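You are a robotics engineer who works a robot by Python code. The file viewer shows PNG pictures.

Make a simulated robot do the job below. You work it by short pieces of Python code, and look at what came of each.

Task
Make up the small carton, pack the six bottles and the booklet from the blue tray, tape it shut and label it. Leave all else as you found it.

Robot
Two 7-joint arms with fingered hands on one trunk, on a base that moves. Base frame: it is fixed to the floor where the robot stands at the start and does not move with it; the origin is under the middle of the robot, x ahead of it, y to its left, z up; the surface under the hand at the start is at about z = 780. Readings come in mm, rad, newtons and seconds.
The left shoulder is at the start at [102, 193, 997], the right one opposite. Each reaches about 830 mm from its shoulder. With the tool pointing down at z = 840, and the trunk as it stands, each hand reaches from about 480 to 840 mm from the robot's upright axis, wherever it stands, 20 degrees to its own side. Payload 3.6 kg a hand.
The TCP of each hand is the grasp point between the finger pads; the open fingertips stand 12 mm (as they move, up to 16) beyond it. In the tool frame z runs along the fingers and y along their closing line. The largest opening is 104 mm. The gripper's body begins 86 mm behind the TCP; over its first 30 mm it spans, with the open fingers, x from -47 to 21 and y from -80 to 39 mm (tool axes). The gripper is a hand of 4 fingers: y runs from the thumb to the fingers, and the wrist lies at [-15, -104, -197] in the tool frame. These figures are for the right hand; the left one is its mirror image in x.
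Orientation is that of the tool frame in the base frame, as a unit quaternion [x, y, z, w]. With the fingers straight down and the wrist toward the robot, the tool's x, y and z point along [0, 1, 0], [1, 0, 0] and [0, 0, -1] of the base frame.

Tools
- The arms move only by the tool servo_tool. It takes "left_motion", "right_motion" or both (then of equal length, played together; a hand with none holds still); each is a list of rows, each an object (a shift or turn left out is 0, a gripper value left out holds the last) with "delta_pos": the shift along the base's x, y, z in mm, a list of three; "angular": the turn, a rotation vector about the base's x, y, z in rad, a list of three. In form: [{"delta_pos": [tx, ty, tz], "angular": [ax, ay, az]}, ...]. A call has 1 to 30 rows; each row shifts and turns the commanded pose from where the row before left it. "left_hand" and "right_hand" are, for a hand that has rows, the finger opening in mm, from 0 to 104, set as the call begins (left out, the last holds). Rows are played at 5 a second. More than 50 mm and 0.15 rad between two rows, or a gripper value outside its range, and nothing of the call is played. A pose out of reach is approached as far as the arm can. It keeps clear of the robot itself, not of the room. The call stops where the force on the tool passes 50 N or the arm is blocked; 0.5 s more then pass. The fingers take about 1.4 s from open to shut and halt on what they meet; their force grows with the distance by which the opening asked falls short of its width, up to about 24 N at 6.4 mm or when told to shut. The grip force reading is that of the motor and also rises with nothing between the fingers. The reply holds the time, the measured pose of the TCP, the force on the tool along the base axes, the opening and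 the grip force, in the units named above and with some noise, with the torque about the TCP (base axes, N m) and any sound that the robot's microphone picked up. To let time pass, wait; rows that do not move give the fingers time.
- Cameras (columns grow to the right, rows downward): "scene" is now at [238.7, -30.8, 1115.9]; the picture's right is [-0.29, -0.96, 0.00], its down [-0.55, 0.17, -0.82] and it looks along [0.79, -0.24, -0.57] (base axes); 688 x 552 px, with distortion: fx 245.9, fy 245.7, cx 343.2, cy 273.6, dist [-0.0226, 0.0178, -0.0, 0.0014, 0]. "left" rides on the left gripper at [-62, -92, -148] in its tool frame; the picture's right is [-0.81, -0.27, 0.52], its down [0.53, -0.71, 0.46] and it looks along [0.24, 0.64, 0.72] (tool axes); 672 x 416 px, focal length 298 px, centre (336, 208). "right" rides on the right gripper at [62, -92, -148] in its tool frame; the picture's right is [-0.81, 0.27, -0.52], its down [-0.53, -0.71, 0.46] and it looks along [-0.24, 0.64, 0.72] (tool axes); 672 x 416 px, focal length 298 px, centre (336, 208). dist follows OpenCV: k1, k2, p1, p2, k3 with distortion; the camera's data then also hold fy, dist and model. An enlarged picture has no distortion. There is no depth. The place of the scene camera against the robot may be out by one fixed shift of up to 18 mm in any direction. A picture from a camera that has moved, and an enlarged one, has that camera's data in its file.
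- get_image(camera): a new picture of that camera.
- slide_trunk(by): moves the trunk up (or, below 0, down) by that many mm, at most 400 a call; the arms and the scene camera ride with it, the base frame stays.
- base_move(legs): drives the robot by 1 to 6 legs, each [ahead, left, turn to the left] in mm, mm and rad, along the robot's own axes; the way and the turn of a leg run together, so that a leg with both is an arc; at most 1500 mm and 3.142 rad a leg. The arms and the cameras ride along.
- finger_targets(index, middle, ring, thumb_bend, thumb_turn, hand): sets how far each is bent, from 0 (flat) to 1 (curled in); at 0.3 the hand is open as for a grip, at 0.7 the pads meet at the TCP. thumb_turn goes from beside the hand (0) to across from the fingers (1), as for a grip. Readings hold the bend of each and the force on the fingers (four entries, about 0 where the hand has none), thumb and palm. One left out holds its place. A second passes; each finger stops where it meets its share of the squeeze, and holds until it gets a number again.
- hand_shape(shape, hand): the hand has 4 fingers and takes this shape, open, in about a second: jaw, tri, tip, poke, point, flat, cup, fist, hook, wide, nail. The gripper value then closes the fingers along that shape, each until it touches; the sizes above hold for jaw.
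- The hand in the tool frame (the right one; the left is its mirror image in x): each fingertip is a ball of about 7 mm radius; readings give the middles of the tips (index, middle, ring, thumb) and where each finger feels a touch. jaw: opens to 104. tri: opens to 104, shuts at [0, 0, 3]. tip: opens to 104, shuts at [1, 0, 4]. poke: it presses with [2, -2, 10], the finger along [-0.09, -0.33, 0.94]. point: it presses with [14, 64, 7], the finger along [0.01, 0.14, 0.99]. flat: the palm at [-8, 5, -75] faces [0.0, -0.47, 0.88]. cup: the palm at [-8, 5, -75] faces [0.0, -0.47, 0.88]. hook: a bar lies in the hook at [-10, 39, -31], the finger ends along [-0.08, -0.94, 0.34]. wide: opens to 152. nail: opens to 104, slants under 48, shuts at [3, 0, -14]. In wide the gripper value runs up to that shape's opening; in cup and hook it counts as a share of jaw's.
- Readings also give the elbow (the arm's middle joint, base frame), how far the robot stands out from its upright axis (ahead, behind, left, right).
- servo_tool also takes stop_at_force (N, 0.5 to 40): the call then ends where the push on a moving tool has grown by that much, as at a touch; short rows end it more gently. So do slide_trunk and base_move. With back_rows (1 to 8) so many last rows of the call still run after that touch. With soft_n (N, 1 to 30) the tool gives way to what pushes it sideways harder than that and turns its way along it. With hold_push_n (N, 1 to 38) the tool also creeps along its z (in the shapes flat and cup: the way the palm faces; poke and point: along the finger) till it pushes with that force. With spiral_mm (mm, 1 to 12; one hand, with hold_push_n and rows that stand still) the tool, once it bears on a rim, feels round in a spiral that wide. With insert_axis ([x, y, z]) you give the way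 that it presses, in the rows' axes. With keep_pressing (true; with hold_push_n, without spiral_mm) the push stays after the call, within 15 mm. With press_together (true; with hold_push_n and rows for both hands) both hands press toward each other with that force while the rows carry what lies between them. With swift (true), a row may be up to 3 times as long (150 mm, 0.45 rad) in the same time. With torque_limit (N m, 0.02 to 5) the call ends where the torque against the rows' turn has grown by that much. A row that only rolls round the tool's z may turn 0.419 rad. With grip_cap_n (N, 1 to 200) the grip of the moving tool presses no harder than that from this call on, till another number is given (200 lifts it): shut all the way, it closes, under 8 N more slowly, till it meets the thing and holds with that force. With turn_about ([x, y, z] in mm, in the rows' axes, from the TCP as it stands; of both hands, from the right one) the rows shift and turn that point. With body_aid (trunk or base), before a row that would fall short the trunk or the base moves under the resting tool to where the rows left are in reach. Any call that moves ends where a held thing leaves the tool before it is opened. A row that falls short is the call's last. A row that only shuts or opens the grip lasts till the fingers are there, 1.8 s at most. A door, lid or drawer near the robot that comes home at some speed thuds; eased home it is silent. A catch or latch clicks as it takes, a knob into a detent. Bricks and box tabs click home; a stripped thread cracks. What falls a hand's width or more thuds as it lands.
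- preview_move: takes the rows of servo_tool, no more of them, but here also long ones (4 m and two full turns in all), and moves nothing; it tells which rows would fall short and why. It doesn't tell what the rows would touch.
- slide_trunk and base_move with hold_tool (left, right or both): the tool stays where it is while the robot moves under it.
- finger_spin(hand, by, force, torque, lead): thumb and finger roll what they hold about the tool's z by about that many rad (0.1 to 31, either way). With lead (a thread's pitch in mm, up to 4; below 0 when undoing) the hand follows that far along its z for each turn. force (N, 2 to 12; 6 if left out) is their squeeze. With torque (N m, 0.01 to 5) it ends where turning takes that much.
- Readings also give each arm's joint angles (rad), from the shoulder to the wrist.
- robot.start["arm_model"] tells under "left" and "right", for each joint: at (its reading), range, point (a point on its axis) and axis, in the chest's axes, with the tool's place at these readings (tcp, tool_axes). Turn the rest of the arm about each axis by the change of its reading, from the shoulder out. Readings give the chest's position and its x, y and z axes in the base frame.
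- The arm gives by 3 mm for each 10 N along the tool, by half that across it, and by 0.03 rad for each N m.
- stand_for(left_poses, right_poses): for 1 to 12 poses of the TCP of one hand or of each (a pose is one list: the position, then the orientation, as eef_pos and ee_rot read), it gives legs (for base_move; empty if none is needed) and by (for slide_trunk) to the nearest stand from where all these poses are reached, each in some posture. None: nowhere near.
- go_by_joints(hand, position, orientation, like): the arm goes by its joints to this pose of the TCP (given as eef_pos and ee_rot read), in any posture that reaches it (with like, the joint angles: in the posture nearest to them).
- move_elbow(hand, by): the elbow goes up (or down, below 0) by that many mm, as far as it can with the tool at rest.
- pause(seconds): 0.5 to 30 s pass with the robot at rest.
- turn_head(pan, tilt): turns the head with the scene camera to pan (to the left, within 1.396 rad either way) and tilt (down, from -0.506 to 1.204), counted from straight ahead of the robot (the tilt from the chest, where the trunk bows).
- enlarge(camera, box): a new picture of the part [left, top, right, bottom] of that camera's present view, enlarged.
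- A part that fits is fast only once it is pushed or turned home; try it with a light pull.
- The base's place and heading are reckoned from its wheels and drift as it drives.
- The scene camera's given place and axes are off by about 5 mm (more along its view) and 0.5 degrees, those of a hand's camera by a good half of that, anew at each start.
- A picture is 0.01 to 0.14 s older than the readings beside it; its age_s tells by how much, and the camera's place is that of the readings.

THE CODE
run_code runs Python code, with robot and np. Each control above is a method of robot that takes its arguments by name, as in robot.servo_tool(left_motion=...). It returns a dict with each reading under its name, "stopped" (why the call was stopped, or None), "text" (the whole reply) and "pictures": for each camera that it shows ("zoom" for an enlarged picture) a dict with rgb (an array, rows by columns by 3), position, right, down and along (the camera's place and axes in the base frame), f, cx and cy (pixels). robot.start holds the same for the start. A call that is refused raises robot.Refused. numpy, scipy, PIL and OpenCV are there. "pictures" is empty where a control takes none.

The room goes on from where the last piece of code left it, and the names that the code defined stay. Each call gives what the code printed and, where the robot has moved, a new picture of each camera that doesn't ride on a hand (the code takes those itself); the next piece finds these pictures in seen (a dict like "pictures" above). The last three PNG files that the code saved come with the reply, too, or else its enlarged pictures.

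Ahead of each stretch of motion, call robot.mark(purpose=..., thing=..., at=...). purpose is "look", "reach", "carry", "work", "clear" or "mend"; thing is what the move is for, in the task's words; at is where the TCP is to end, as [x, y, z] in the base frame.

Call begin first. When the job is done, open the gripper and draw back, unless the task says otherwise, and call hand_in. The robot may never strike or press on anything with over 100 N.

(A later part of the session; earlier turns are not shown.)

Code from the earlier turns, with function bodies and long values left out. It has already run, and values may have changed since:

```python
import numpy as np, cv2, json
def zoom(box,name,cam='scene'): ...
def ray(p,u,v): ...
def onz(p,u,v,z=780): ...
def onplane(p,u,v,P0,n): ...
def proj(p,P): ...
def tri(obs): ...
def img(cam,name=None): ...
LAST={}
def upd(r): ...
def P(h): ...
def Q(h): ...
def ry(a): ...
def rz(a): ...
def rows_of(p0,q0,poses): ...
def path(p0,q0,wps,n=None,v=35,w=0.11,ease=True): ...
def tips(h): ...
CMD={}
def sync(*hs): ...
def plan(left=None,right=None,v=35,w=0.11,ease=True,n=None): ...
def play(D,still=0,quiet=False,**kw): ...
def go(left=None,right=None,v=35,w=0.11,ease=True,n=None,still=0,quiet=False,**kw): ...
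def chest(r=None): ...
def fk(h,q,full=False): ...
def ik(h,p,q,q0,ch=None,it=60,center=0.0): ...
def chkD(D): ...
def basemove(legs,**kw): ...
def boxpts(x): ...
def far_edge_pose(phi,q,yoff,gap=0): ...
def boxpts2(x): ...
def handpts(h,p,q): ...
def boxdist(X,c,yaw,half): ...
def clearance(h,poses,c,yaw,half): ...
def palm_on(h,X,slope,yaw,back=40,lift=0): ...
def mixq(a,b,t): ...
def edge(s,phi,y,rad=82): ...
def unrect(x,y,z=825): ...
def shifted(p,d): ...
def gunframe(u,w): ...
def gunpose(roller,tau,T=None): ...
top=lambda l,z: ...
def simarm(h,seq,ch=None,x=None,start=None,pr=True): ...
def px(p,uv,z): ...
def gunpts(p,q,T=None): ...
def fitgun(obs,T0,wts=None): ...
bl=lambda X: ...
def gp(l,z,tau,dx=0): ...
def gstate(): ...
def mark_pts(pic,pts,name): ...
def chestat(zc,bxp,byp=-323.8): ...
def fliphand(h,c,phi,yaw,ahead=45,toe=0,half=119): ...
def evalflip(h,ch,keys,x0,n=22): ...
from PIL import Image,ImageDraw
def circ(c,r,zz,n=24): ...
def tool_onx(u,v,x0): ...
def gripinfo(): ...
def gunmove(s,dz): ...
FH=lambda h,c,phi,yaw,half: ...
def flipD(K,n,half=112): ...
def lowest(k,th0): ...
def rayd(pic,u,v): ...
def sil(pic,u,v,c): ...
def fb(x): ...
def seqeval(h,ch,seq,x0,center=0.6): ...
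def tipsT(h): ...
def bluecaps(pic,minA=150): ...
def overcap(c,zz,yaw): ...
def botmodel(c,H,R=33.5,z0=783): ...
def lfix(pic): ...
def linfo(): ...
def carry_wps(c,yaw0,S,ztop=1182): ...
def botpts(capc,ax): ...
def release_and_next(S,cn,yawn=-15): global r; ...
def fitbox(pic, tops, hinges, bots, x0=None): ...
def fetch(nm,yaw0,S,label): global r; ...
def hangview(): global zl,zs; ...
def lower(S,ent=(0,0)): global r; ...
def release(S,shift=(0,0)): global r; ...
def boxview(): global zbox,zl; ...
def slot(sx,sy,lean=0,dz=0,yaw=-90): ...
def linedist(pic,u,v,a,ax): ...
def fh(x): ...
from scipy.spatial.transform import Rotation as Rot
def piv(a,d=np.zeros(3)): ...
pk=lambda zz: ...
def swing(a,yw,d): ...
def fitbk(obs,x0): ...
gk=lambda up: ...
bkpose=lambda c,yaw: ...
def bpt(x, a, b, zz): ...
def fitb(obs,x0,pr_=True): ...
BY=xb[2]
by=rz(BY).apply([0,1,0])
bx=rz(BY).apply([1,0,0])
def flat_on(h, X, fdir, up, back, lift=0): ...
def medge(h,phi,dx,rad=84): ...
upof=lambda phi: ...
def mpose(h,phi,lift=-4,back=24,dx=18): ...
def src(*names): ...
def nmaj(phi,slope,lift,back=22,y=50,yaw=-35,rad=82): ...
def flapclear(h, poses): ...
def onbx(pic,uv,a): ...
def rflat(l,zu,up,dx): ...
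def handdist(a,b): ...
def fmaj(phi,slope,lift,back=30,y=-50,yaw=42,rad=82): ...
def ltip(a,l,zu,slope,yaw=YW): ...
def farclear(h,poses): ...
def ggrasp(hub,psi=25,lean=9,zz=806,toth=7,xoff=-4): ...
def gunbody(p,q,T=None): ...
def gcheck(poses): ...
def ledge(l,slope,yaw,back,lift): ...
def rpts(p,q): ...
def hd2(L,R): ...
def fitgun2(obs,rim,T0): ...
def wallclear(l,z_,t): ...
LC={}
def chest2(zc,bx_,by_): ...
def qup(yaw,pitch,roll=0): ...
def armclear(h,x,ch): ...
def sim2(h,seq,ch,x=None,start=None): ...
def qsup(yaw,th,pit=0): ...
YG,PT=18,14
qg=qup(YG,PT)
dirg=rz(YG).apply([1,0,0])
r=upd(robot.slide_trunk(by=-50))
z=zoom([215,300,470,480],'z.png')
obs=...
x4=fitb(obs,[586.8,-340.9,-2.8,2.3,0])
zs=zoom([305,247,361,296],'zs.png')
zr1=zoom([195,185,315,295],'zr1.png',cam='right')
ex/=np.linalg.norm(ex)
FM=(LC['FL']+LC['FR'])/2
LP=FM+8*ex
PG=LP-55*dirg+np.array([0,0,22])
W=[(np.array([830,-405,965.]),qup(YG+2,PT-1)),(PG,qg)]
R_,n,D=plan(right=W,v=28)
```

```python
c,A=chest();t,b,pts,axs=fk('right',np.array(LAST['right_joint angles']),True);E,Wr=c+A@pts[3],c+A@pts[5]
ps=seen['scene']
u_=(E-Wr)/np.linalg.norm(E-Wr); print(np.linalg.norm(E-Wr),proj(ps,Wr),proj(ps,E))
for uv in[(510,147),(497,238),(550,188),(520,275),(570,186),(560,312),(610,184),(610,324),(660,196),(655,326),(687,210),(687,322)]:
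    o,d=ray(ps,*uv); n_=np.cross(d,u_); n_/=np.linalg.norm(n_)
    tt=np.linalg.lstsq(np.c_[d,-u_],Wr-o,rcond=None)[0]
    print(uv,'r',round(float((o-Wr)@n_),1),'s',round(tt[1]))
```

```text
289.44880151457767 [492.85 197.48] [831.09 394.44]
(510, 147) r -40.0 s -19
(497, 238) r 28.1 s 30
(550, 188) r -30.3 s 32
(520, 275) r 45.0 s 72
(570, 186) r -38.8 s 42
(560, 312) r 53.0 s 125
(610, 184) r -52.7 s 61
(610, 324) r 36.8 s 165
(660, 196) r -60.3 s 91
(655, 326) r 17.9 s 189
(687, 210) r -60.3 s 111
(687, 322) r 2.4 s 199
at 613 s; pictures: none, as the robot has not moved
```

```python
PT=15; qg=qup(YG,PT)
PG=LP-45*dirg+np.array([0,0,10])
W=[(np.array([830,-405,965.]),qup(YG+2,PT-1)),(PG,qg)]
R_,n,D=plan(right=W,v=28)
robot.mark(purpose="reach",thing="label",at=[float(a) for a in LP])
r=play(D,right_hand=30,grip_cap_n=8,still=1,quiet=True); gripinfo()
x=np.array(LAST['right_joint angles']); print(x,LAST['right_elbow'],armclear('right',x,chest())[0],P('right')-PG)
zr1=zoom([215,170,405,370],'zr1.png',cam='right'); zs=zoom([295,235,385,315],'zs.png'); pl=img('left','l.png')
```

```text
F [0.5, 0.0, 0.5] T [0.0, 0.02, 0.04] ff [0.0, 0.0, 0.0, 0.0, 0.1, 0.0] gap 29.5 bend [0.59, 0.58, 0.59, 0.59, 1.0]
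tips [[902.0, -374.0, 842.0], [897.0, -358.0, 842.0], [888.0, -345.0, 841.0], [910.0, -366.0, 886.0]] 
tips(tool) [[5.0, 21.0, 4.0], [-12.0, 22.0, 4.0], [-27.0, 23.0, 0.0], [-0.0, -23.0, 2.0]] touch None
[ 1.61  0.31 -1.08  1.16 -2.4   1.05  0.45] [507.4, -573.3, 1004.7] -6.044606933016915 [-0.09 -0.79 -1.13]
at 616 s; pictures: scene, zr1.png, zs.png, l.png
```

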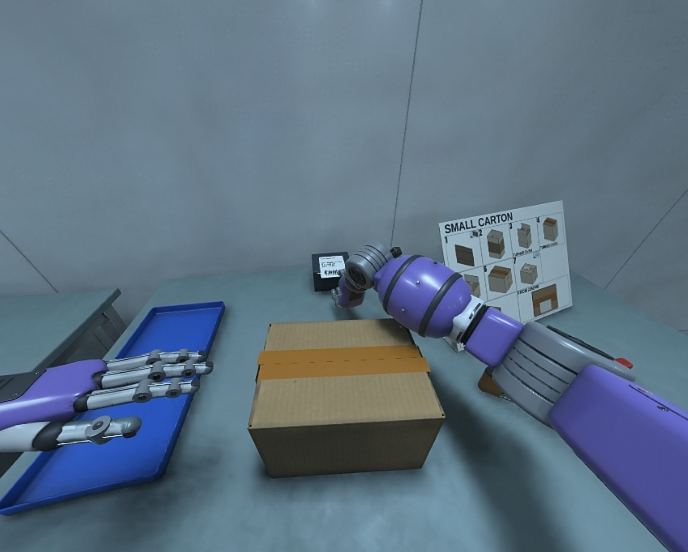

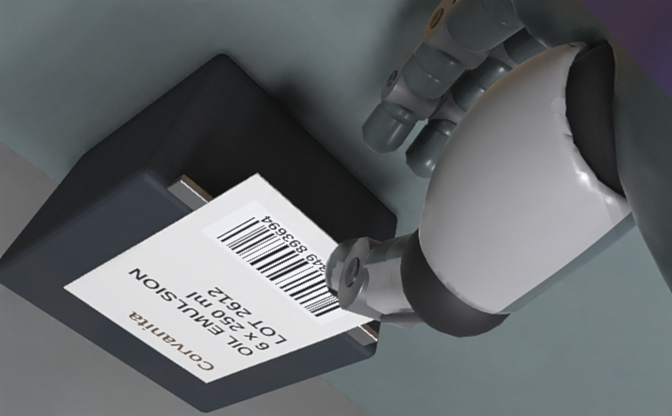

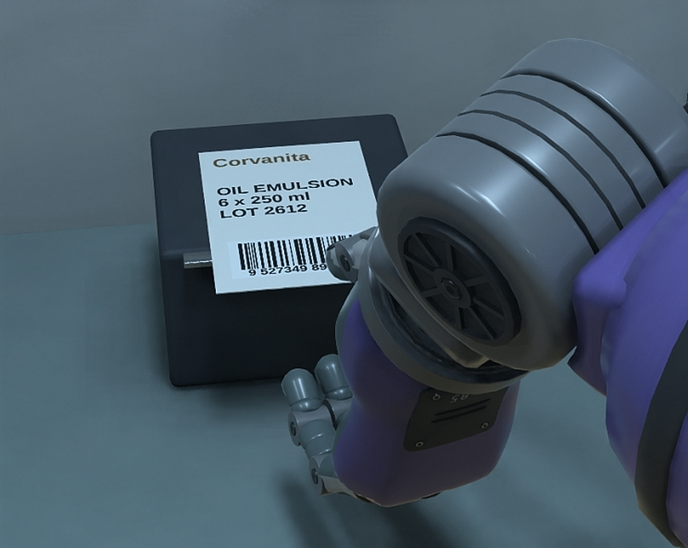

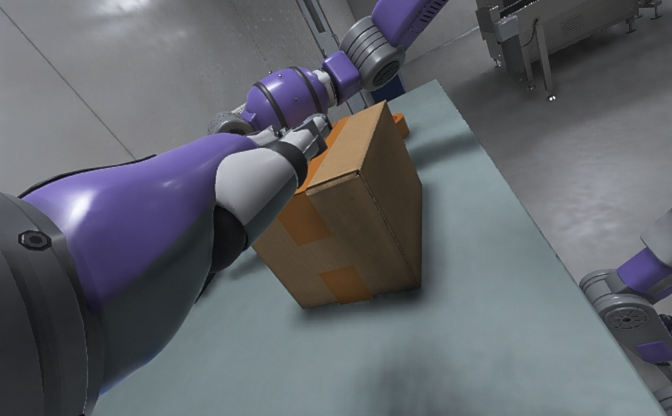

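```python
r=upd(robot.move_elbow(hand='right',by=100))
x=np.array(LAST['right_joint angles']); print(r['stopped'],x,LAST['right_elbow'],armclear('right',x,chest())[0],P('right')-PG)
zr1=zoom([215,170,405,370],'zr1.png',cam='right')
mark_pts(zr1,[LC[k] for k in('FL','FR','RL','RR','barR','botR')]+[LP],'zr1.png')
z=zoom([215,300,470,480],'z.png')
xx,e,el,mg=ik('right',LP,qg,x,chest(),center=0.0); print(xx.round(2),el,armclear('right',xx,chest())[0])
```

```text
None [ 2.02  0.35 -1.85  1.17 -2.    0.71  0.78] [532.2, -585.3, 1103.0] 28.377546228817636 [-0.29 -0.69 -1.03]
[ 1.96  0.16 -1.8   0.76 -1.77  0.67  0.46] [ 539.62 -524.11 1082.84] 23.38297068059279
at 617 s; pictures: scene, zr1.png, z.png
```

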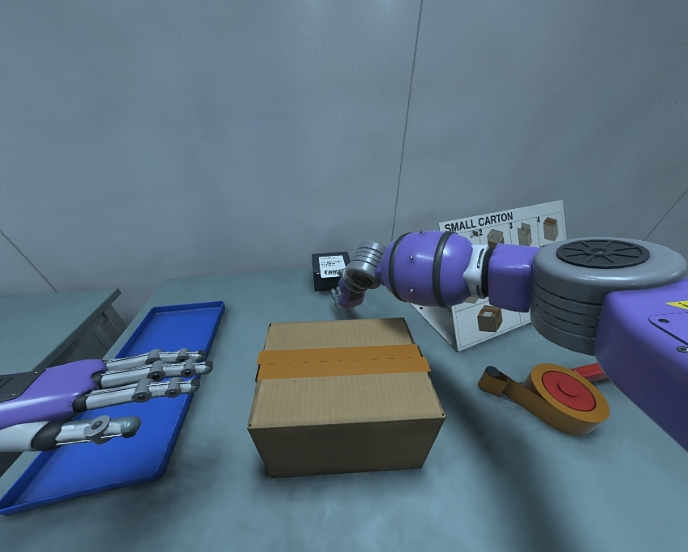

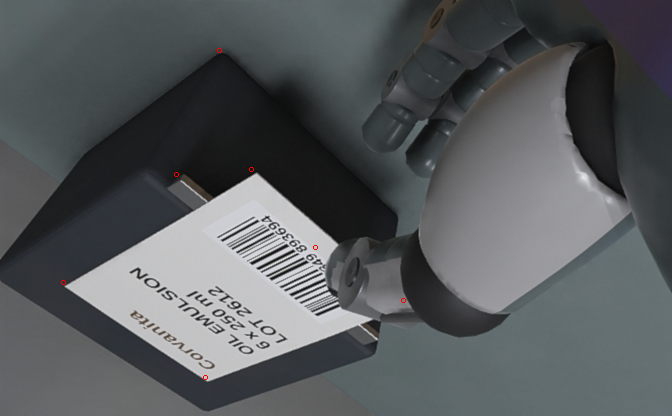

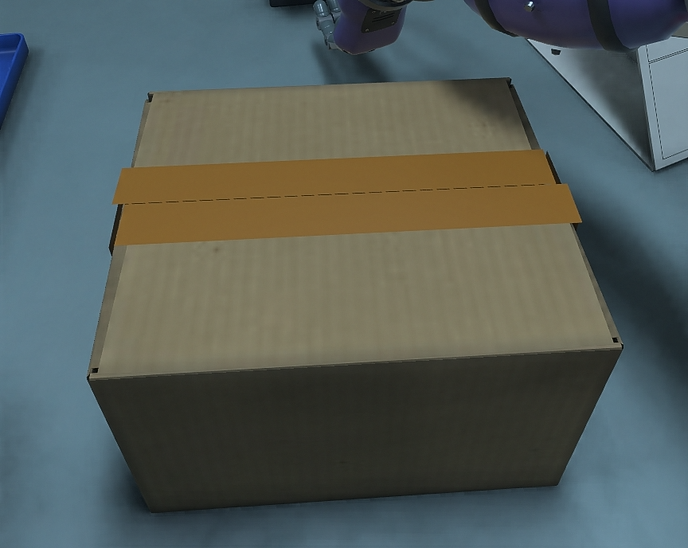

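```python
LP=FM+11*ex+np.array([0,0,1.8])
W=[(LP-22*dirg+np.array([0,0,1]),qg),(LP,qg)]
r=go(right=W,n=5,stop_at_force=4,quiet=True); 
x=np.array(LAST['right_joint angles']); print(r['stopped'],x,LAST['right_elbow'],armclear('right',x,chest())[0],P('right')-LP); gripinfo()
zr1=zoom([255,170,405,320],'zr0.png',cam='right')
if not r['stopped']:
    robot.mark(purpose="work",thing="label, pinching it",at=[float(a) for a in LP])
    r=play({'right':[CMD['right']]*2},right_hand=0,grip_cap_n=8,quiet=True); gripinfo()
    zr2=zoom([255,170,405,320],'zr1.png',cam='right'); zs=zoom([295,235,385,315],'zs.png')
```

```text
None [ 1.94  0.14 -1.76  0.72 -1.79  0.68  0.43] [536.8, -517.4, 1081.5] 21.41785974946208 [ 0.12  0.87 -0.97]
F [0.7, -0.2, -0.1] T [0.0, -0.01, 0.02] ff [0.0, 0.1, 0.1, 0.0, 0.1, 0.0] gap 29.5 bend [0.59, 0.58, 0.59, 0.59, 1.0]
tips [[948.0, -359.0, 834.0], [943.0, -342.0, 834.0], [934.0, -329.0, 833.0], [956.0, -350.0, 878.0]] 
tips(tool) [[5.0, 22.0, 4.0], [-12.0, 22.0, 4.0], [-27.0, 23.0, 0.0], [-0.0, -23.0, 3.0]] touch None
F [0.1, 0.5, 0.1] T [0.01, -0.02, 0.01] ff [4.0, 1.1, 0.0, 0.0, 6.1, 0.1] gap 0.0 bend [0.7, 0.71, 0.72, 0.7, 1.0]
tips [[953.0, -358.0, 852.0], [947.0, -343.0, 852.0], [939.0, -328.0, 856.0], [953.0, -352.0, 864.0]] 
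tips(tool) [[6.0, 3.0, 4.0], [-11.0, 4.0, 3.0], [-27.0, 0.0, -1.0], [-0.0, -8.0, 3.0]] touch [[6.0, -2.5, 3.4], [-11.2, -2.7, 1.9], None, [0.2, -2.3, 4.2]]
at 622 s; pictures: scene, zr0.png, zr1.png, zs.png
```

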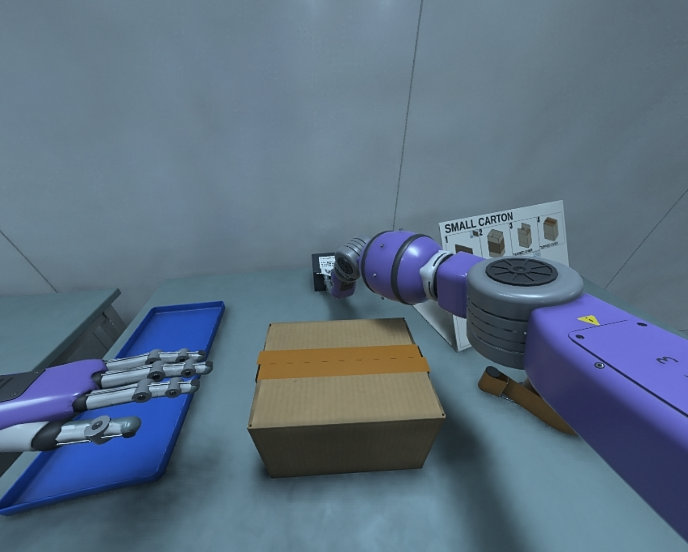

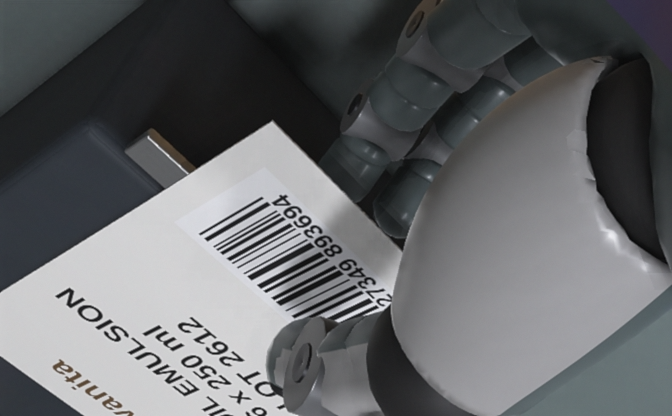

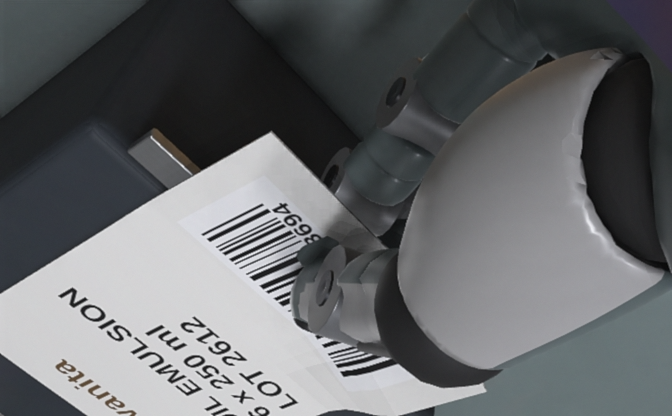

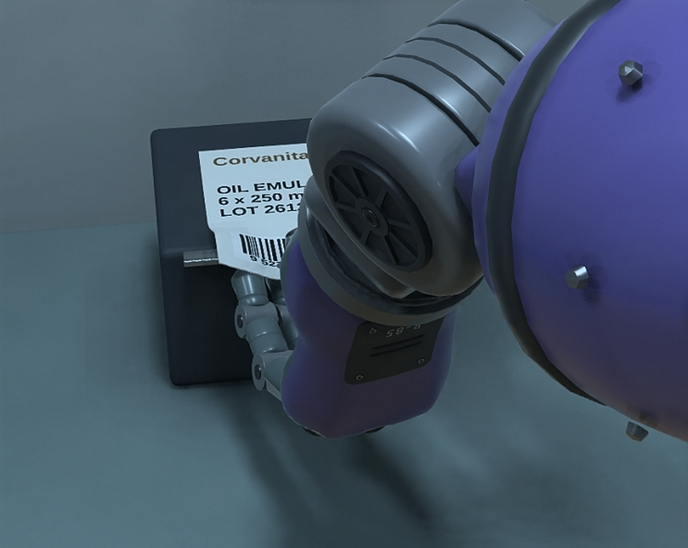

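```python
robot.mark(purpose="work",thing="label, peeling it off the dispenser",at=[float(a) for a in LP+np.array([-20,0,40])])
p0,q0=CMD['right']
D={'right':[(p0+np.array([dx,0,dz]),q0) for dx,dz in[(-1,3),(-2,7),(-3,12),(-4,17),(-5,22)]]}
r=play(D,grip_cap_n=12,stop_at_force=6,quiet=True); gripinfo()
x=np.array(LAST['right_joint angles']); print(LAST['right_elbow'],armclear('right',x,chest())[0])
zr2=zoom([205,170,405,400],'zr1.png',cam='right'); zs=zoom([295,235,385,315],'zs.png')
```

```text
F [0.2, 0.8, -0.6] T [0.0, 0.02, -0.03] ff [7.6, 3.6, 0.0, 0.1, 11.2, 0.0] gap 0.0 bend [0.7, 0.71, 0.72, 0.7, 1.0]
tips [[948.0, -360.0, 875.0], [942.0, -342.0, 872.0], [934.0, -327.0, 878.0], [947.0, -352.0, 883.0]] 
tips(tool) [[9.0, 2.0, 4.0], [-10.0, 4.0, 4.0], [-27.0, 0.0, -1.0], [1.0, -7.0, 3.0]] touch [[8.0, -2.9, 3.1], [-10.8, -0.9, 2.7], None, [0.8, -1.4, 2.4]]
[538.0, -533.8, 1096.6] 40.16810953219603
at 623 s; pictures: scene, zr1.png, zs.png
```

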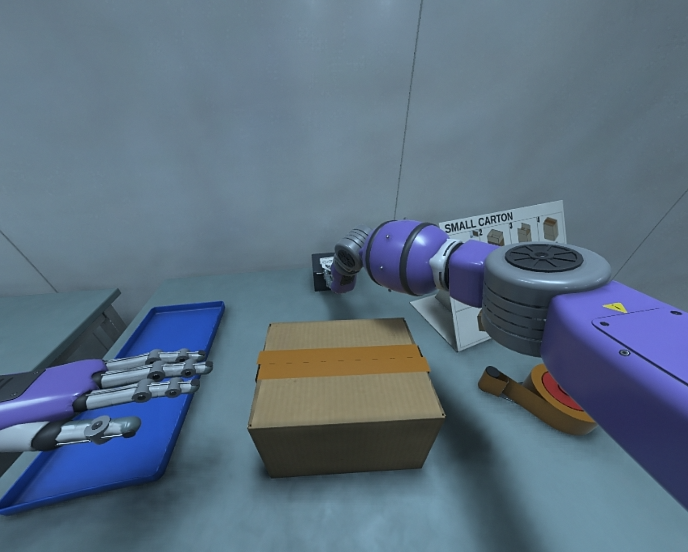

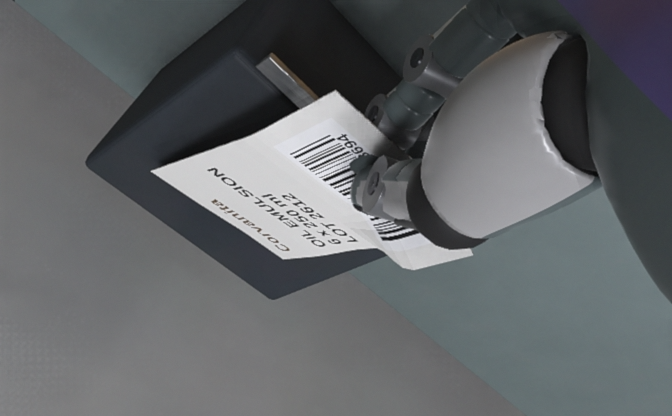

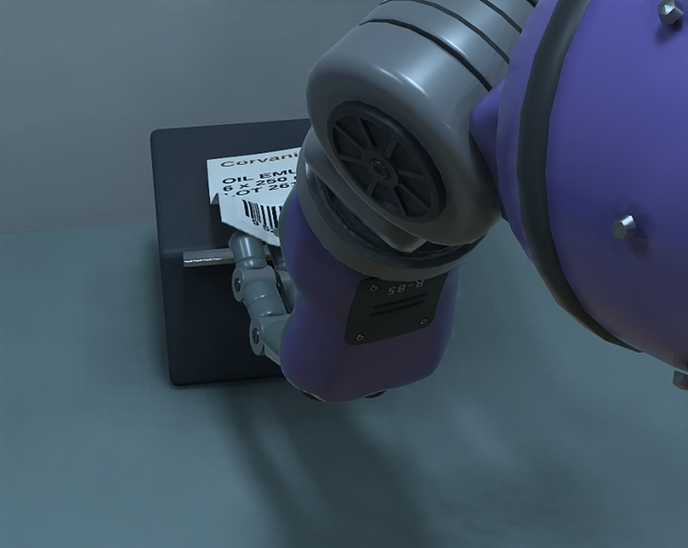

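```python
robot.mark(purpose="carry",thing="label",at=[float(a) for a in top(-45,985)-41*bx])
p0,q0=CMD['right']
W=[(p0+np.array([-25,-3,45]),q0),(np.array([810,-385,1010.]),rz(22)*q0),(np.array([680,-400,1045.]),rz(58)*q0)]
R_,n,D=plan(right=W,v=24,w=0.09); print(n); chkD(D)
r=play(D,still=2,quiet=True); gripinfo()
x=np.array(LAST['right_joint angles']); print(x,LAST['right_elbow'],armclear('right',x,chest())[0])
zr2=zoom([165,130,425,400],'zr1.png',cam='right'); ps=img('scene'); u,v=proj(ps,P('right')); zs=zoom([int(u)-85,int(v)-50,int(u)+45,int(v)+60],'zs.png'); pl=img('left','l.png')
```

```text
16
True every row is in reach
F [0.4, 0.9, -0.5] T [-0.01, -0.03, 0.03] ff [7.5, 3.4, 0.0, 0.0, 11.3, 0.1] gap 0.0 bend [0.7, 0.71, 0.72, 0.69, 1.0]
tips [[687.0, -399.0, 1041.0], [668.0, -395.0, 1038.0], [652.0, -394.0, 1044.0], [680.0, -397.0, 1051.0]] 
tips(tool) [[9.0, 2.0, 4.0], [-11.0, 5.0, 4.0], [-27.0, 0.0, -1.0], [2.0, -8.0, 2.0]] touch [[7.8, -2.3, 2.8], [-10.7, -0.8, 3.1], None, [2.2, -2.9, 3.1]]
[ 2.22  1.02 -1.54  1.88 -1.16  1.09 -0.52] [416.6, -752.2, 1160.0] 203.64396607426085
at 627 s; pictures: scene, zr1.png, zs.png, l.png
```

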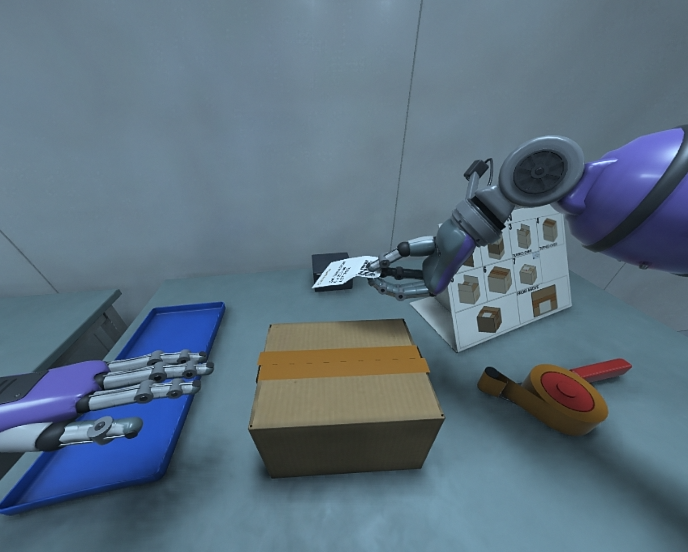

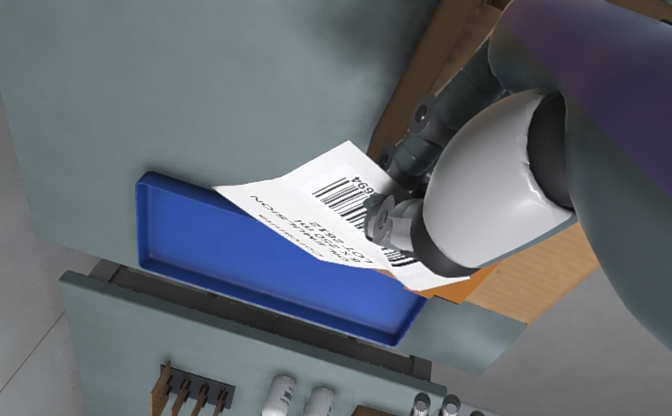

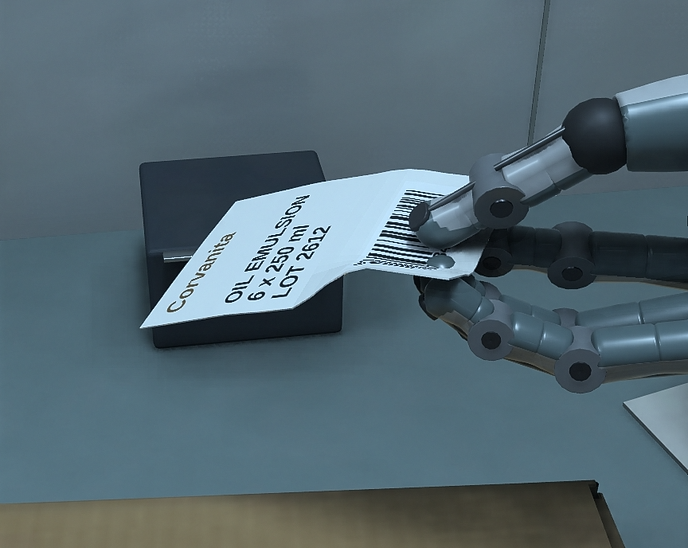

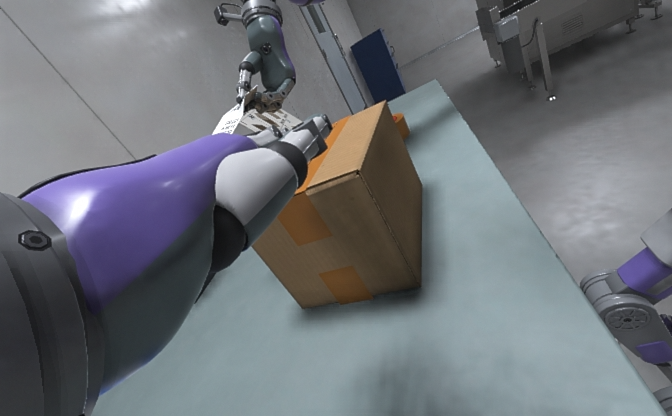

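```python
LHc={}
for k,a,b in[('RR',(236,202),(214,188)),('RL',(140,327),(322,263)),('FL',(476,272),(471,278)),('FR',(470,177),(351,141))]:
    X,e=tri([(zs,*a),(zr2,*b)]); LHc[k]=X; print(k,X.round(1),e,'tool',Q('right').inv().apply(X-P('right')).round(1))
print([round(np.linalg.norm(LHc[a]-LHc[b]),1) for a,b in[('RR','RL'),('FR','FL'),('RR','FR'),('RL','FL')]])
print(P('right'))
# underside of the fingers: knuckles seen in the head camera
for uv,xt in[((580,393),-27),((490,360),-27),((680,375),-27)]:
    X=onplane(zs,*uv,P('right')+Q('right').apply([xt,0,0]),Q('right').apply([1,0,0])); print(uv,Q('right').inv().apply(X-P('right')).round(0),(X-P('right')).round(0))
for uv,xt in[((425,297),-20),((445,290),-15)]:
    X=onplane(ps,*uv,P('right')+Q('right').apply([xt,0,0]),Q('right').apply([1,0,0])); print(uv,Q('right').inv().apply(X-P('right')).round(0),(X-P('right')).round(0))
```

```text
RR [ 760.3 -337.6 1016. ] [1.0, 1.0] tool [64.3  6.5 85.2]
RL [ 693.3 -300.8 1010.2] [1.1, 1.1] tool [ -9.7   6.9 105.1]
FL [ 643.8 -398.7 1062. ] [3.1, 3.1] tool [-33.4 -15.8 -11.7]
FR [ 709.1 -418.8 1047.3] [5.1, 5.1] tool [ 34.8  -0.4 -11.2]
[np.float64(76.6), np.float64(69.9), np.float64(101.0), np.float64(121.3)]
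[ 678.  -399.9 1043.9]
(580, 393) [-27.  42. -36.] [-37. -37. -31.]
(490, 360) [-27.  25. -11.] [-30. -10. -21.]
(680, 375) [-27.  38. -66.] [-44. -65. -20.]
(425, 297) [-20.  44. -73.] [-39. -74. -24.]
(445, 290) [ -15.   39. -103.] [ -41. -102.  -11.]
at 627 s; pictures: none, as the robot has not moved
```

```python
pR,qR=P('right'),Q('right')
LT={k:qR.inv().apply(v-pR) for k,v in LHc.items()}
def labpose(dz,pitch=7,l=55.0,a=-42.0):
    e=LHc['RL']-LHc['RR']; yawn=np.degrees(np.arctan2(e[1],e[0]))-90
    R=rz(BY+90-yawn); e2=R.apply(e); roll=np.arctan2(e2[2],-e2@bx)
    R=Rot.from_rotvec(-np.radians(pitch)*bx)*Rot.from_rotvec(-roll*by)*R
    q=R*qR; m=q.apply((LT['RR']+LT['RL'])/2)
    return top(l,949+dz)+a*bx-m,q
LPo=labpose(12)
print([ (k,bl(LPo[0]+LPo[1].apply(v)).round(0)) for k,v in LT.items()],bl(LPo[0]))
print([bl(LPo[0]+LPo[1].apply(v)).round(0) for v in([-27,42,-36],[-11,46,-32],[6,45,-32],[-20,44,-73])])
def lpress(l,zu,slope,a=-42,yaw=-88): return palm_on('left',top(l,zu)+a*bx,slope,yaw,back=0)
def lflat(l,zu,down,a=-42): return flat_on('left',top(l,zu)+a*bx,-by,-down,0)
LHv=lflat(100,985,14)
WR=[(0.5*(pR+LPo[0])+np.array([0,0,14]),mixq(qR,LPo[1],0.55)),LPo]
R_,n,D=plan(left=[LHv],right=WR,v=20,w=0.07); print(n); chkD(D)
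robot.mark(purpose="carry",thing="label",at=[float(a) for a in labpose(0)[0]])
r=play(D,still=2,quiet=True); gripinfo()
zr2=zoom([165,130,425,400],'zr1.png',cam='right'); zs=zoom([240,320,450,450],'zs0.png')
tg=[top(l,949)+a*bx for l,a in[(55,-4),(55,-80),(-57,-4),(-57,-80)]]
mark_pts(zs,tg+[P('right')+Q('right').apply(v) for v in LT.values()],'zs.png'); pl=img('left','l.png')
```

```text
[('RR', array([ -4.,  55., 961.])), ('RL', array([-80.,  55., 961.])), ('FL', array([ -73.,  -48., 1025.])), ('FR', array([  -7.,  -36., 1004.]))] [ -43.52  -34.77 1003.23]
[array([-60., -89., 979.]), array([-46., -83., 973.]), array([-30., -78., 972.]), array([ -44., -121.,  990.])]
9
True every row is in reach
F [-0.4, 0.0, 0.0] T [0.01, -0.01, 0.02] ff [7.5, 3.4, 0.1, 0.0, 12.0, 0.1] gap 0.0 bend [0.7, 0.71, 0.72, 0.69, 1.0]
tips [[548.0, -367.0, 999.0], [529.0, -372.0, 998.0], [515.0, -378.0, 1006.0], [542.0, -367.0, 1010.0]] 
tips(tool) [[9.0, 2.0, 4.0], [-11.0, 5.0, 4.0], [-27.0, 0.0, -1.0], [2.0, -8.0, 2.0]] touch [[8.3, -3.2, 3.1], [-10.8, -1.0, 3.7], None, [1.6, -2.4, 2.9]]
at 629 s; pictures: scene, zs0.png, zs.png, l.png
```

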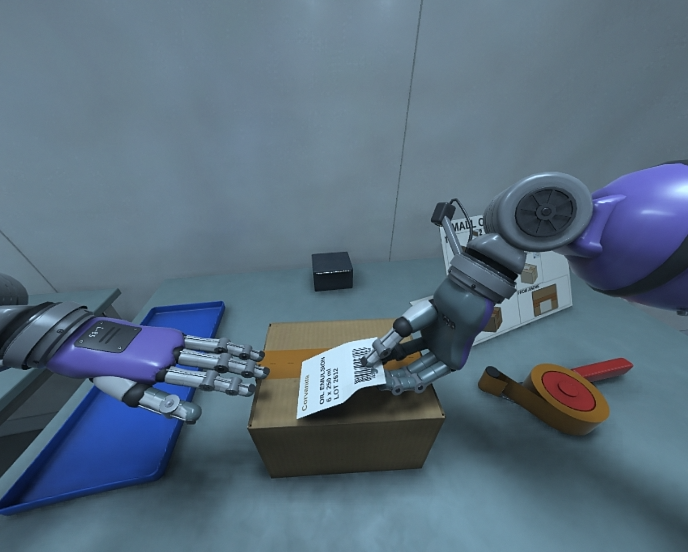

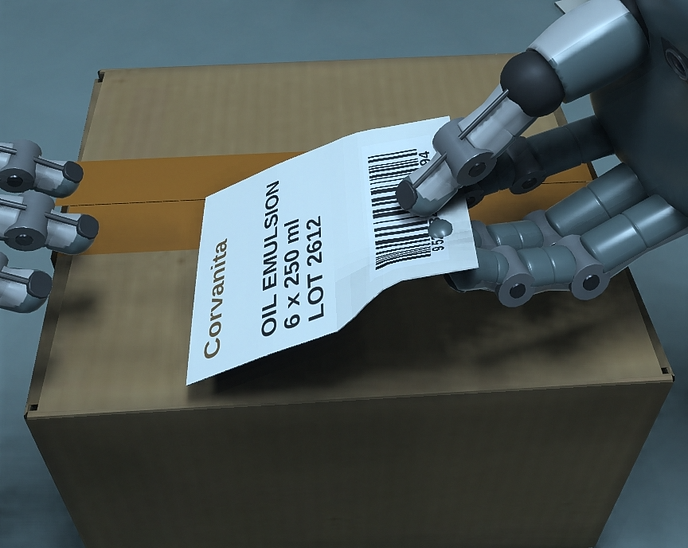

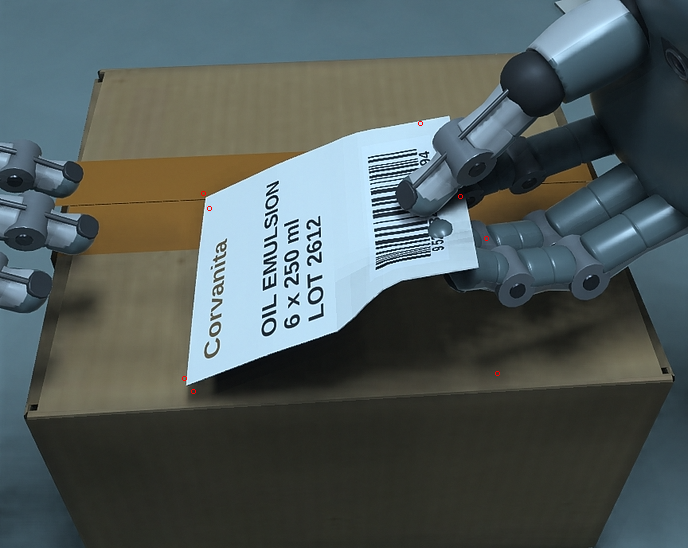

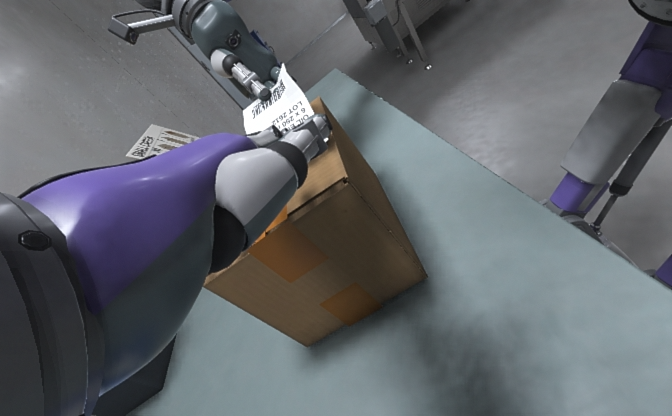

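```python
for nm,uv in[('near edge L',(28,416)),('near edge mid',(350,398)),('near edge R',(673,379)),('seam L',(130,203)),('seam R',(575,182))]: print(nm,bl(onz(zs,*uv,949)).round(1))
Image.fromarray(zr2['rgb']).save('zr1.png')
for zz in(955,958,961): print(zz,bl(onz(zs,205,198,zz)).round(1),bl(onz(zs,187,385,zz)).round(1))
```

```text
near edge L [-85.2 112.9 949. ]
near edge mid [-85.5  -1.8 949. ]
near edge R [ -85.5 -121.1  949. ]
seam L [  0.9  90.7 949. ]
seam R [   0.9 -110.6  949. ]
955 [ -2.7  56.6 955. ] [-80.6  56.6 955. ]
958 [ -4.9  56.1 958. ] [-82.   56.1 958. ]
961 [ -7.1  55.7 961. ] [-83.4  55.7 961. ]
at 629 s; pictures: zr1.png
```

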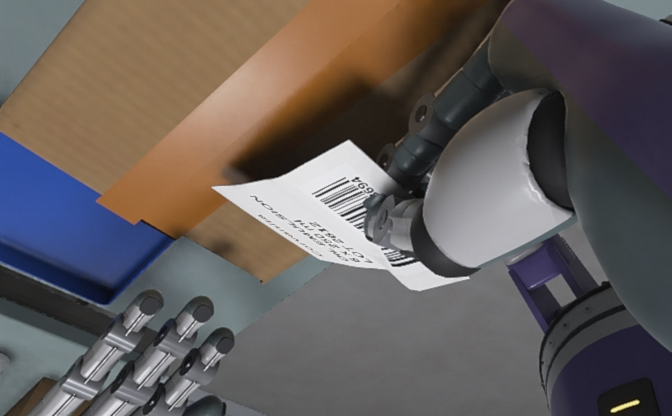

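```python
LD_=labpose(-1.5,l=53.5,a=-39)
dR=path(*CMD['right'],[LD_],n=4)+[LD_]*2+path(*LD_,[(LD_[0]+3*by,LD_[1])],n=4)
dL=path(*CMD['left'],[lflat(46,972,14,-42)],n=6)+[lflat(l,zu,14,-42) for l,zu in[(42,963),(40,954),(40,948),(40,945)]]
D={'left':dL,'right':dR}; chkD(D)
r=play({h:D[h][:6] for h in D},quiet=True)
zs=zoom([240,320,450,450],'zs0.png'); print(LAST['right_contact_force'])
print(bl(onz(zs,205,208,949)))
mark_pts(zs,tg,'zs.png'); zr2=zoom([165,130,425,400],'zr1.png',cam='right')
```

```text
True every row is in reach
[0.8, -0.2, 0.1]
[ -3.45  57.08 949.  ]
at 631 s; pictures: scene, zs0.png, zs.png, zr1.png
```

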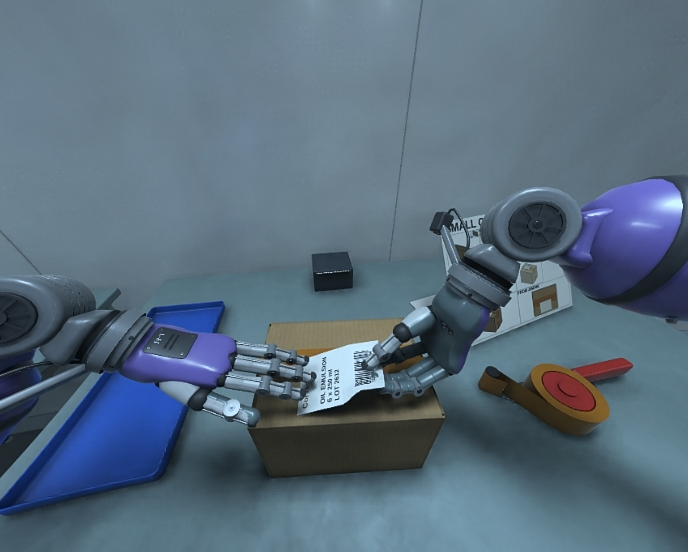

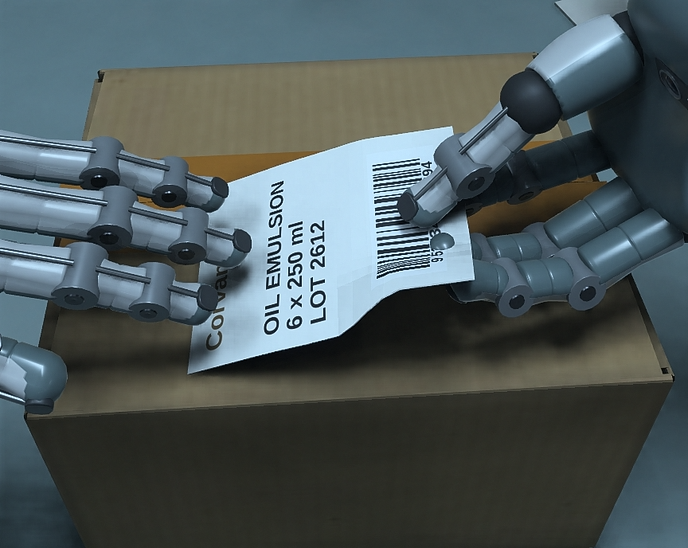

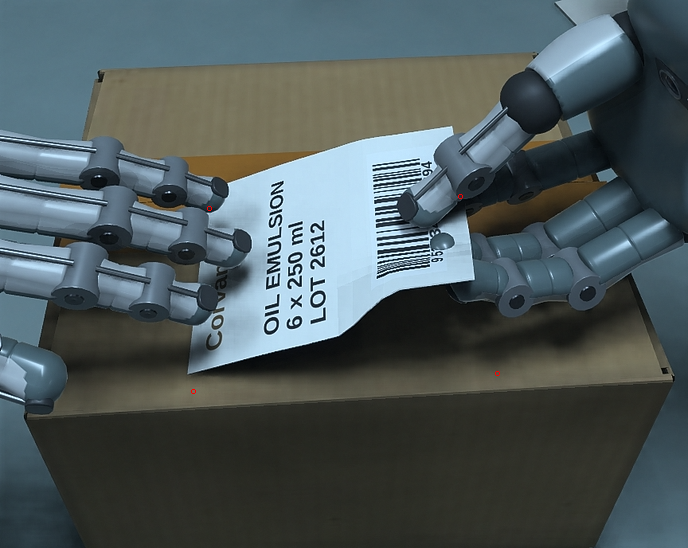

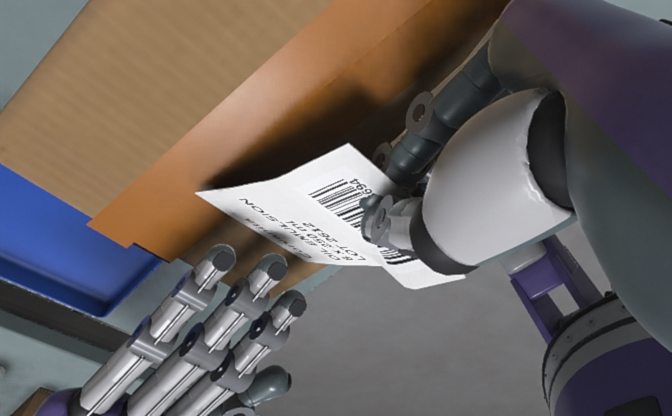

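```python
print('RL',bl(onz(zs,188,374,950)).round(1),'RR',bl(onz(zr2,195,193,950)).round(1))
for k,a,b in[('FR',(452,127),(349,144)),('FL',(474,280),(466,277))]:
    X,e=tri([(zs,*a),(zr2,*b)]); print(k,bl(X).round(1),e)
print('seam in hand cam',[bl(onz(zr2,*uv,949)).round(1) for uv in[(140,220),(133,245),(87,222)]])
print(bl(P('right')),[bl(t).round(0) for t in tips('left')])
```

```text
RL [-74.4  57.4 950. ] RR [  4.1  60.5 950. ]
FR [ -2.8 -48.4 995.8] [1.2, 1.2]
FL [ -75.7  -42.8 1005.3] [0.8, 0.8]
seam in hand cam [array([ 11.3, 100. , 949. ]), array([  3. , 120.4, 949. ]), array([ 28.9, 122.7, 949. ])]
[-40.37 -34.83 990.  ] [array([-65.,  54., 980.]), array([-42.,  43., 978.]), array([-19.,  53., 981.]), array([-94.,  99., 992.])]
at 631 s; pictures: none, as the robot has not moved
```

```python
pC,qC=CMD['right']
T1=(pC-3.5*bx-3*by+np.array([0,0,0.5]),rz(1.5)*qC)
dR=path(pC,qC,[T1],n=2)+[T1]*2+path(*T1,[(T1[0]+2*by,T1[1])],n=3)
dL=[lflat(l,zu,14,-42) for l,zu in[(44,970),(43,968),(42,964),(41,958),(40,952),(40,947),(40,944)]]
robot.mark(purpose="work",thing="label, pressing it onto the carton",at=[float(a) for a in dL[-1][0]])
r=play({'left':dL,'right':dR},still=1,quiet=True)
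print(LAST['left_contact_force'],LAST['left_finger forces'],LAST['right_contact_force'],[bl(t).round(0) for t in tips('left')])
zs=zoom([240,320,450,450],'zs0.png'); mark_pts(zs,tg,'zs.png'); zr2=zoom([165,130,425,400],'zr1.png',cam='right')
```

```text
[0.8, 0.2, 2.5] [0.1, 1.8, 0.1, 0.1, 0.1, 0.0] [0.3, 0.6, 0.0] [array([-63.,  49., 953.]), array([-40.,  38., 955.]), array([-18.,  46., 956.]), array([-92.,  94., 965.])]
at 633 s; pictures: scene, zs0.png, zs.png, zr1.png
```

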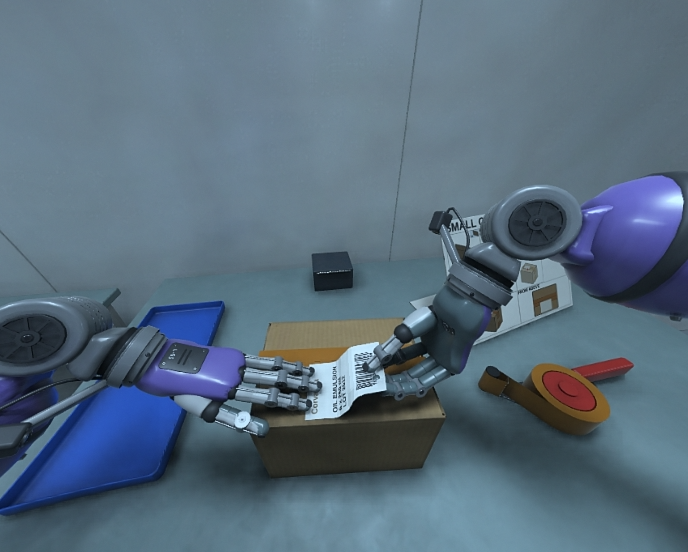

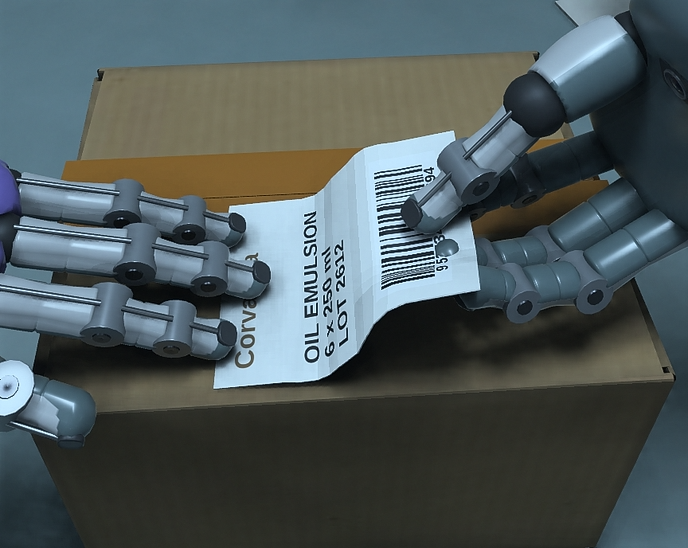

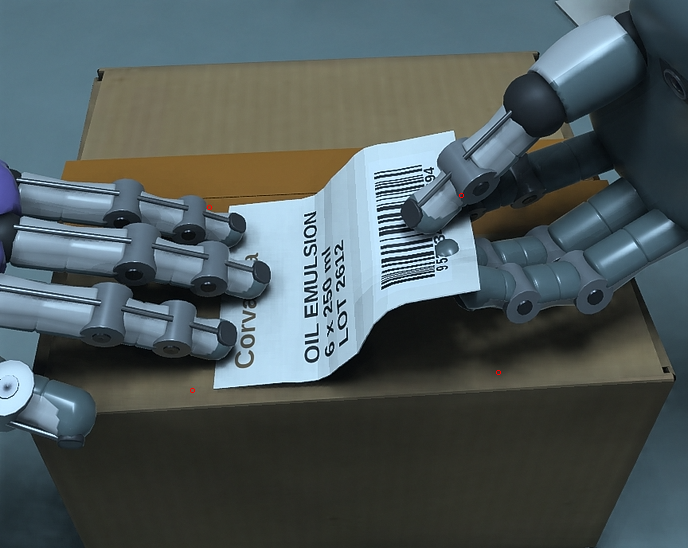

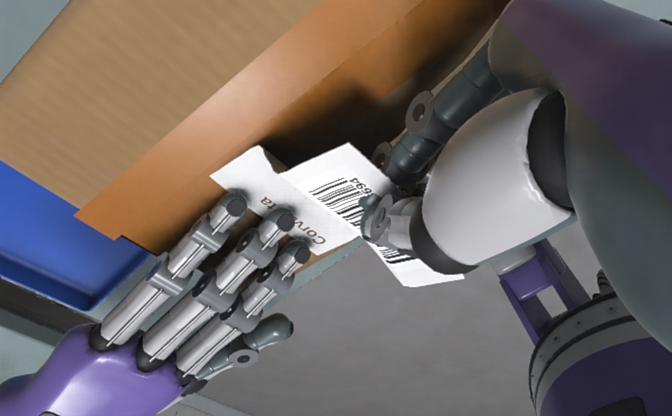

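```python
pC,qC=CMD['right']
dR=[(pC+np.array([0,0,dz])-dl*by,qC) for dl,dz in[(0,2),(0,4),(3,5),(12,6),(28,8),(48,12),(70,20),(88,30),(98,38)]]
dL=[lflat(l,zu,s,-42) for l,zu,s in[(39,943.5,12),(38,943,9),(37,942.5,7),(36,942,5)]]; dL+=[dL[-1]]*5
D={'left':dL,'right':dR}; chkD(D)
robot.mark(purpose="clear",thing="label",at=[float(a) for a in dR[-1][0]])
r=play(D,right_hand=20,still=1,quiet=True)
print(LAST['left_contact_force'],LAST['left_finger forces'],LAST['right_contact_force'],[bl(t).round(0) for t in tips('left')])
zs=zoom([240,320,450,450],'zs0.png'); zr2=zoom([165,130,425,400],'zr1.png',cam='right')
```

```text
True every row is in reach
[0.1, 0.5, 4.5] [0.9, 3.3, 0.8, 0.1, 0.0, 0.0] [0.4, -0.6, 0.2] [array([-64.,  46., 953.]), array([-41.,  35., 952.]), array([-19.,  44., 952.]), array([-93.,  92., 956.])]
at 635 s; pictures: scene, zs0.png, zr1.png
```

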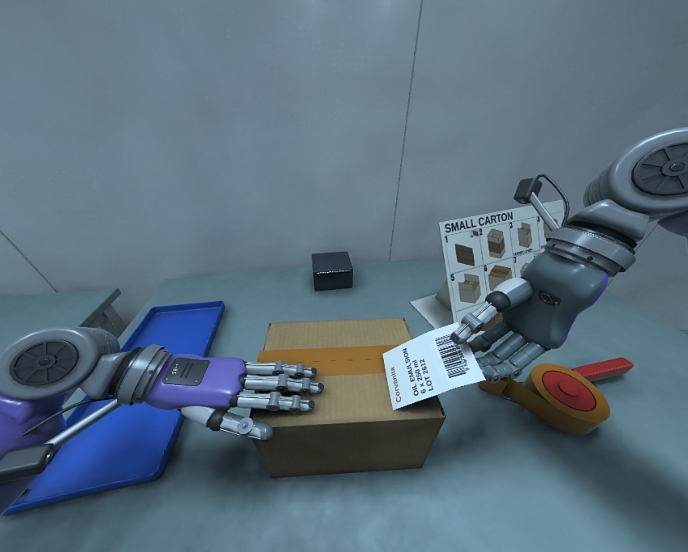

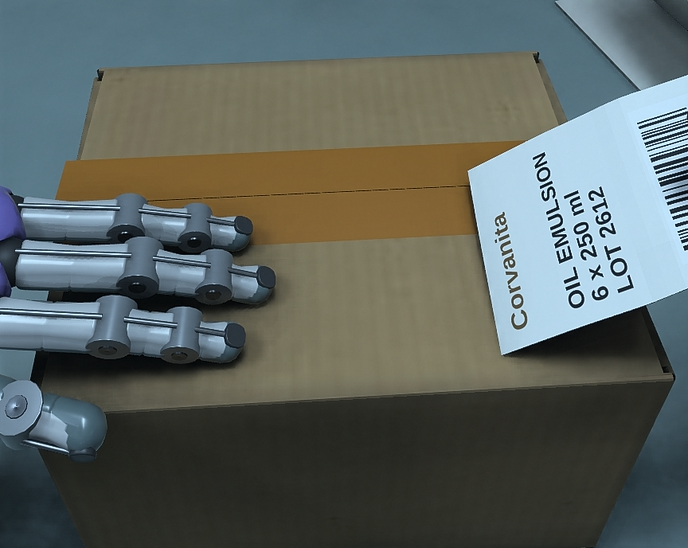

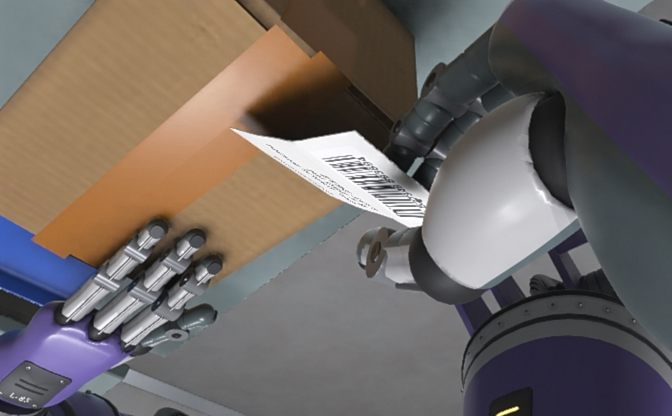

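```python
gripinfo()
zs=zoom([375,290,535,420],'zs0.png'); zr2=zoom([235,170,405,310],'zr1.png',cam='right'); zl_=zoom([230,20,370,150],'l.png',cam='left')
print(bl(P('right')))
```

```text
F [0.4, -0.6, 0.2] T [0.0, 0.0, 0.01] ff [0.0, 0.6, 0.0, 0.0, 0.0, 0.0] gap 21.4 bend [0.62, 0.61, 0.63, 0.61, 1.0]
tips [[541.0, -475.0, 1010.0], [525.0, -478.0, 1010.0], [511.0, -486.0, 1014.0], [537.0, -465.0, 1044.0]] 
tips(tool) [[6.0, 17.0, 4.0], [-11.0, 18.0, 5.0], [-26.0, 17.0, -1.0], [0.0, -18.0, 3.0]] touch [None, [-10.7, 11.5, 6.3], None, None]
[ -43.78 -135.4  1027.7 ]
at 635 s; pictures: zs0.png, zr1.png, l.png
```

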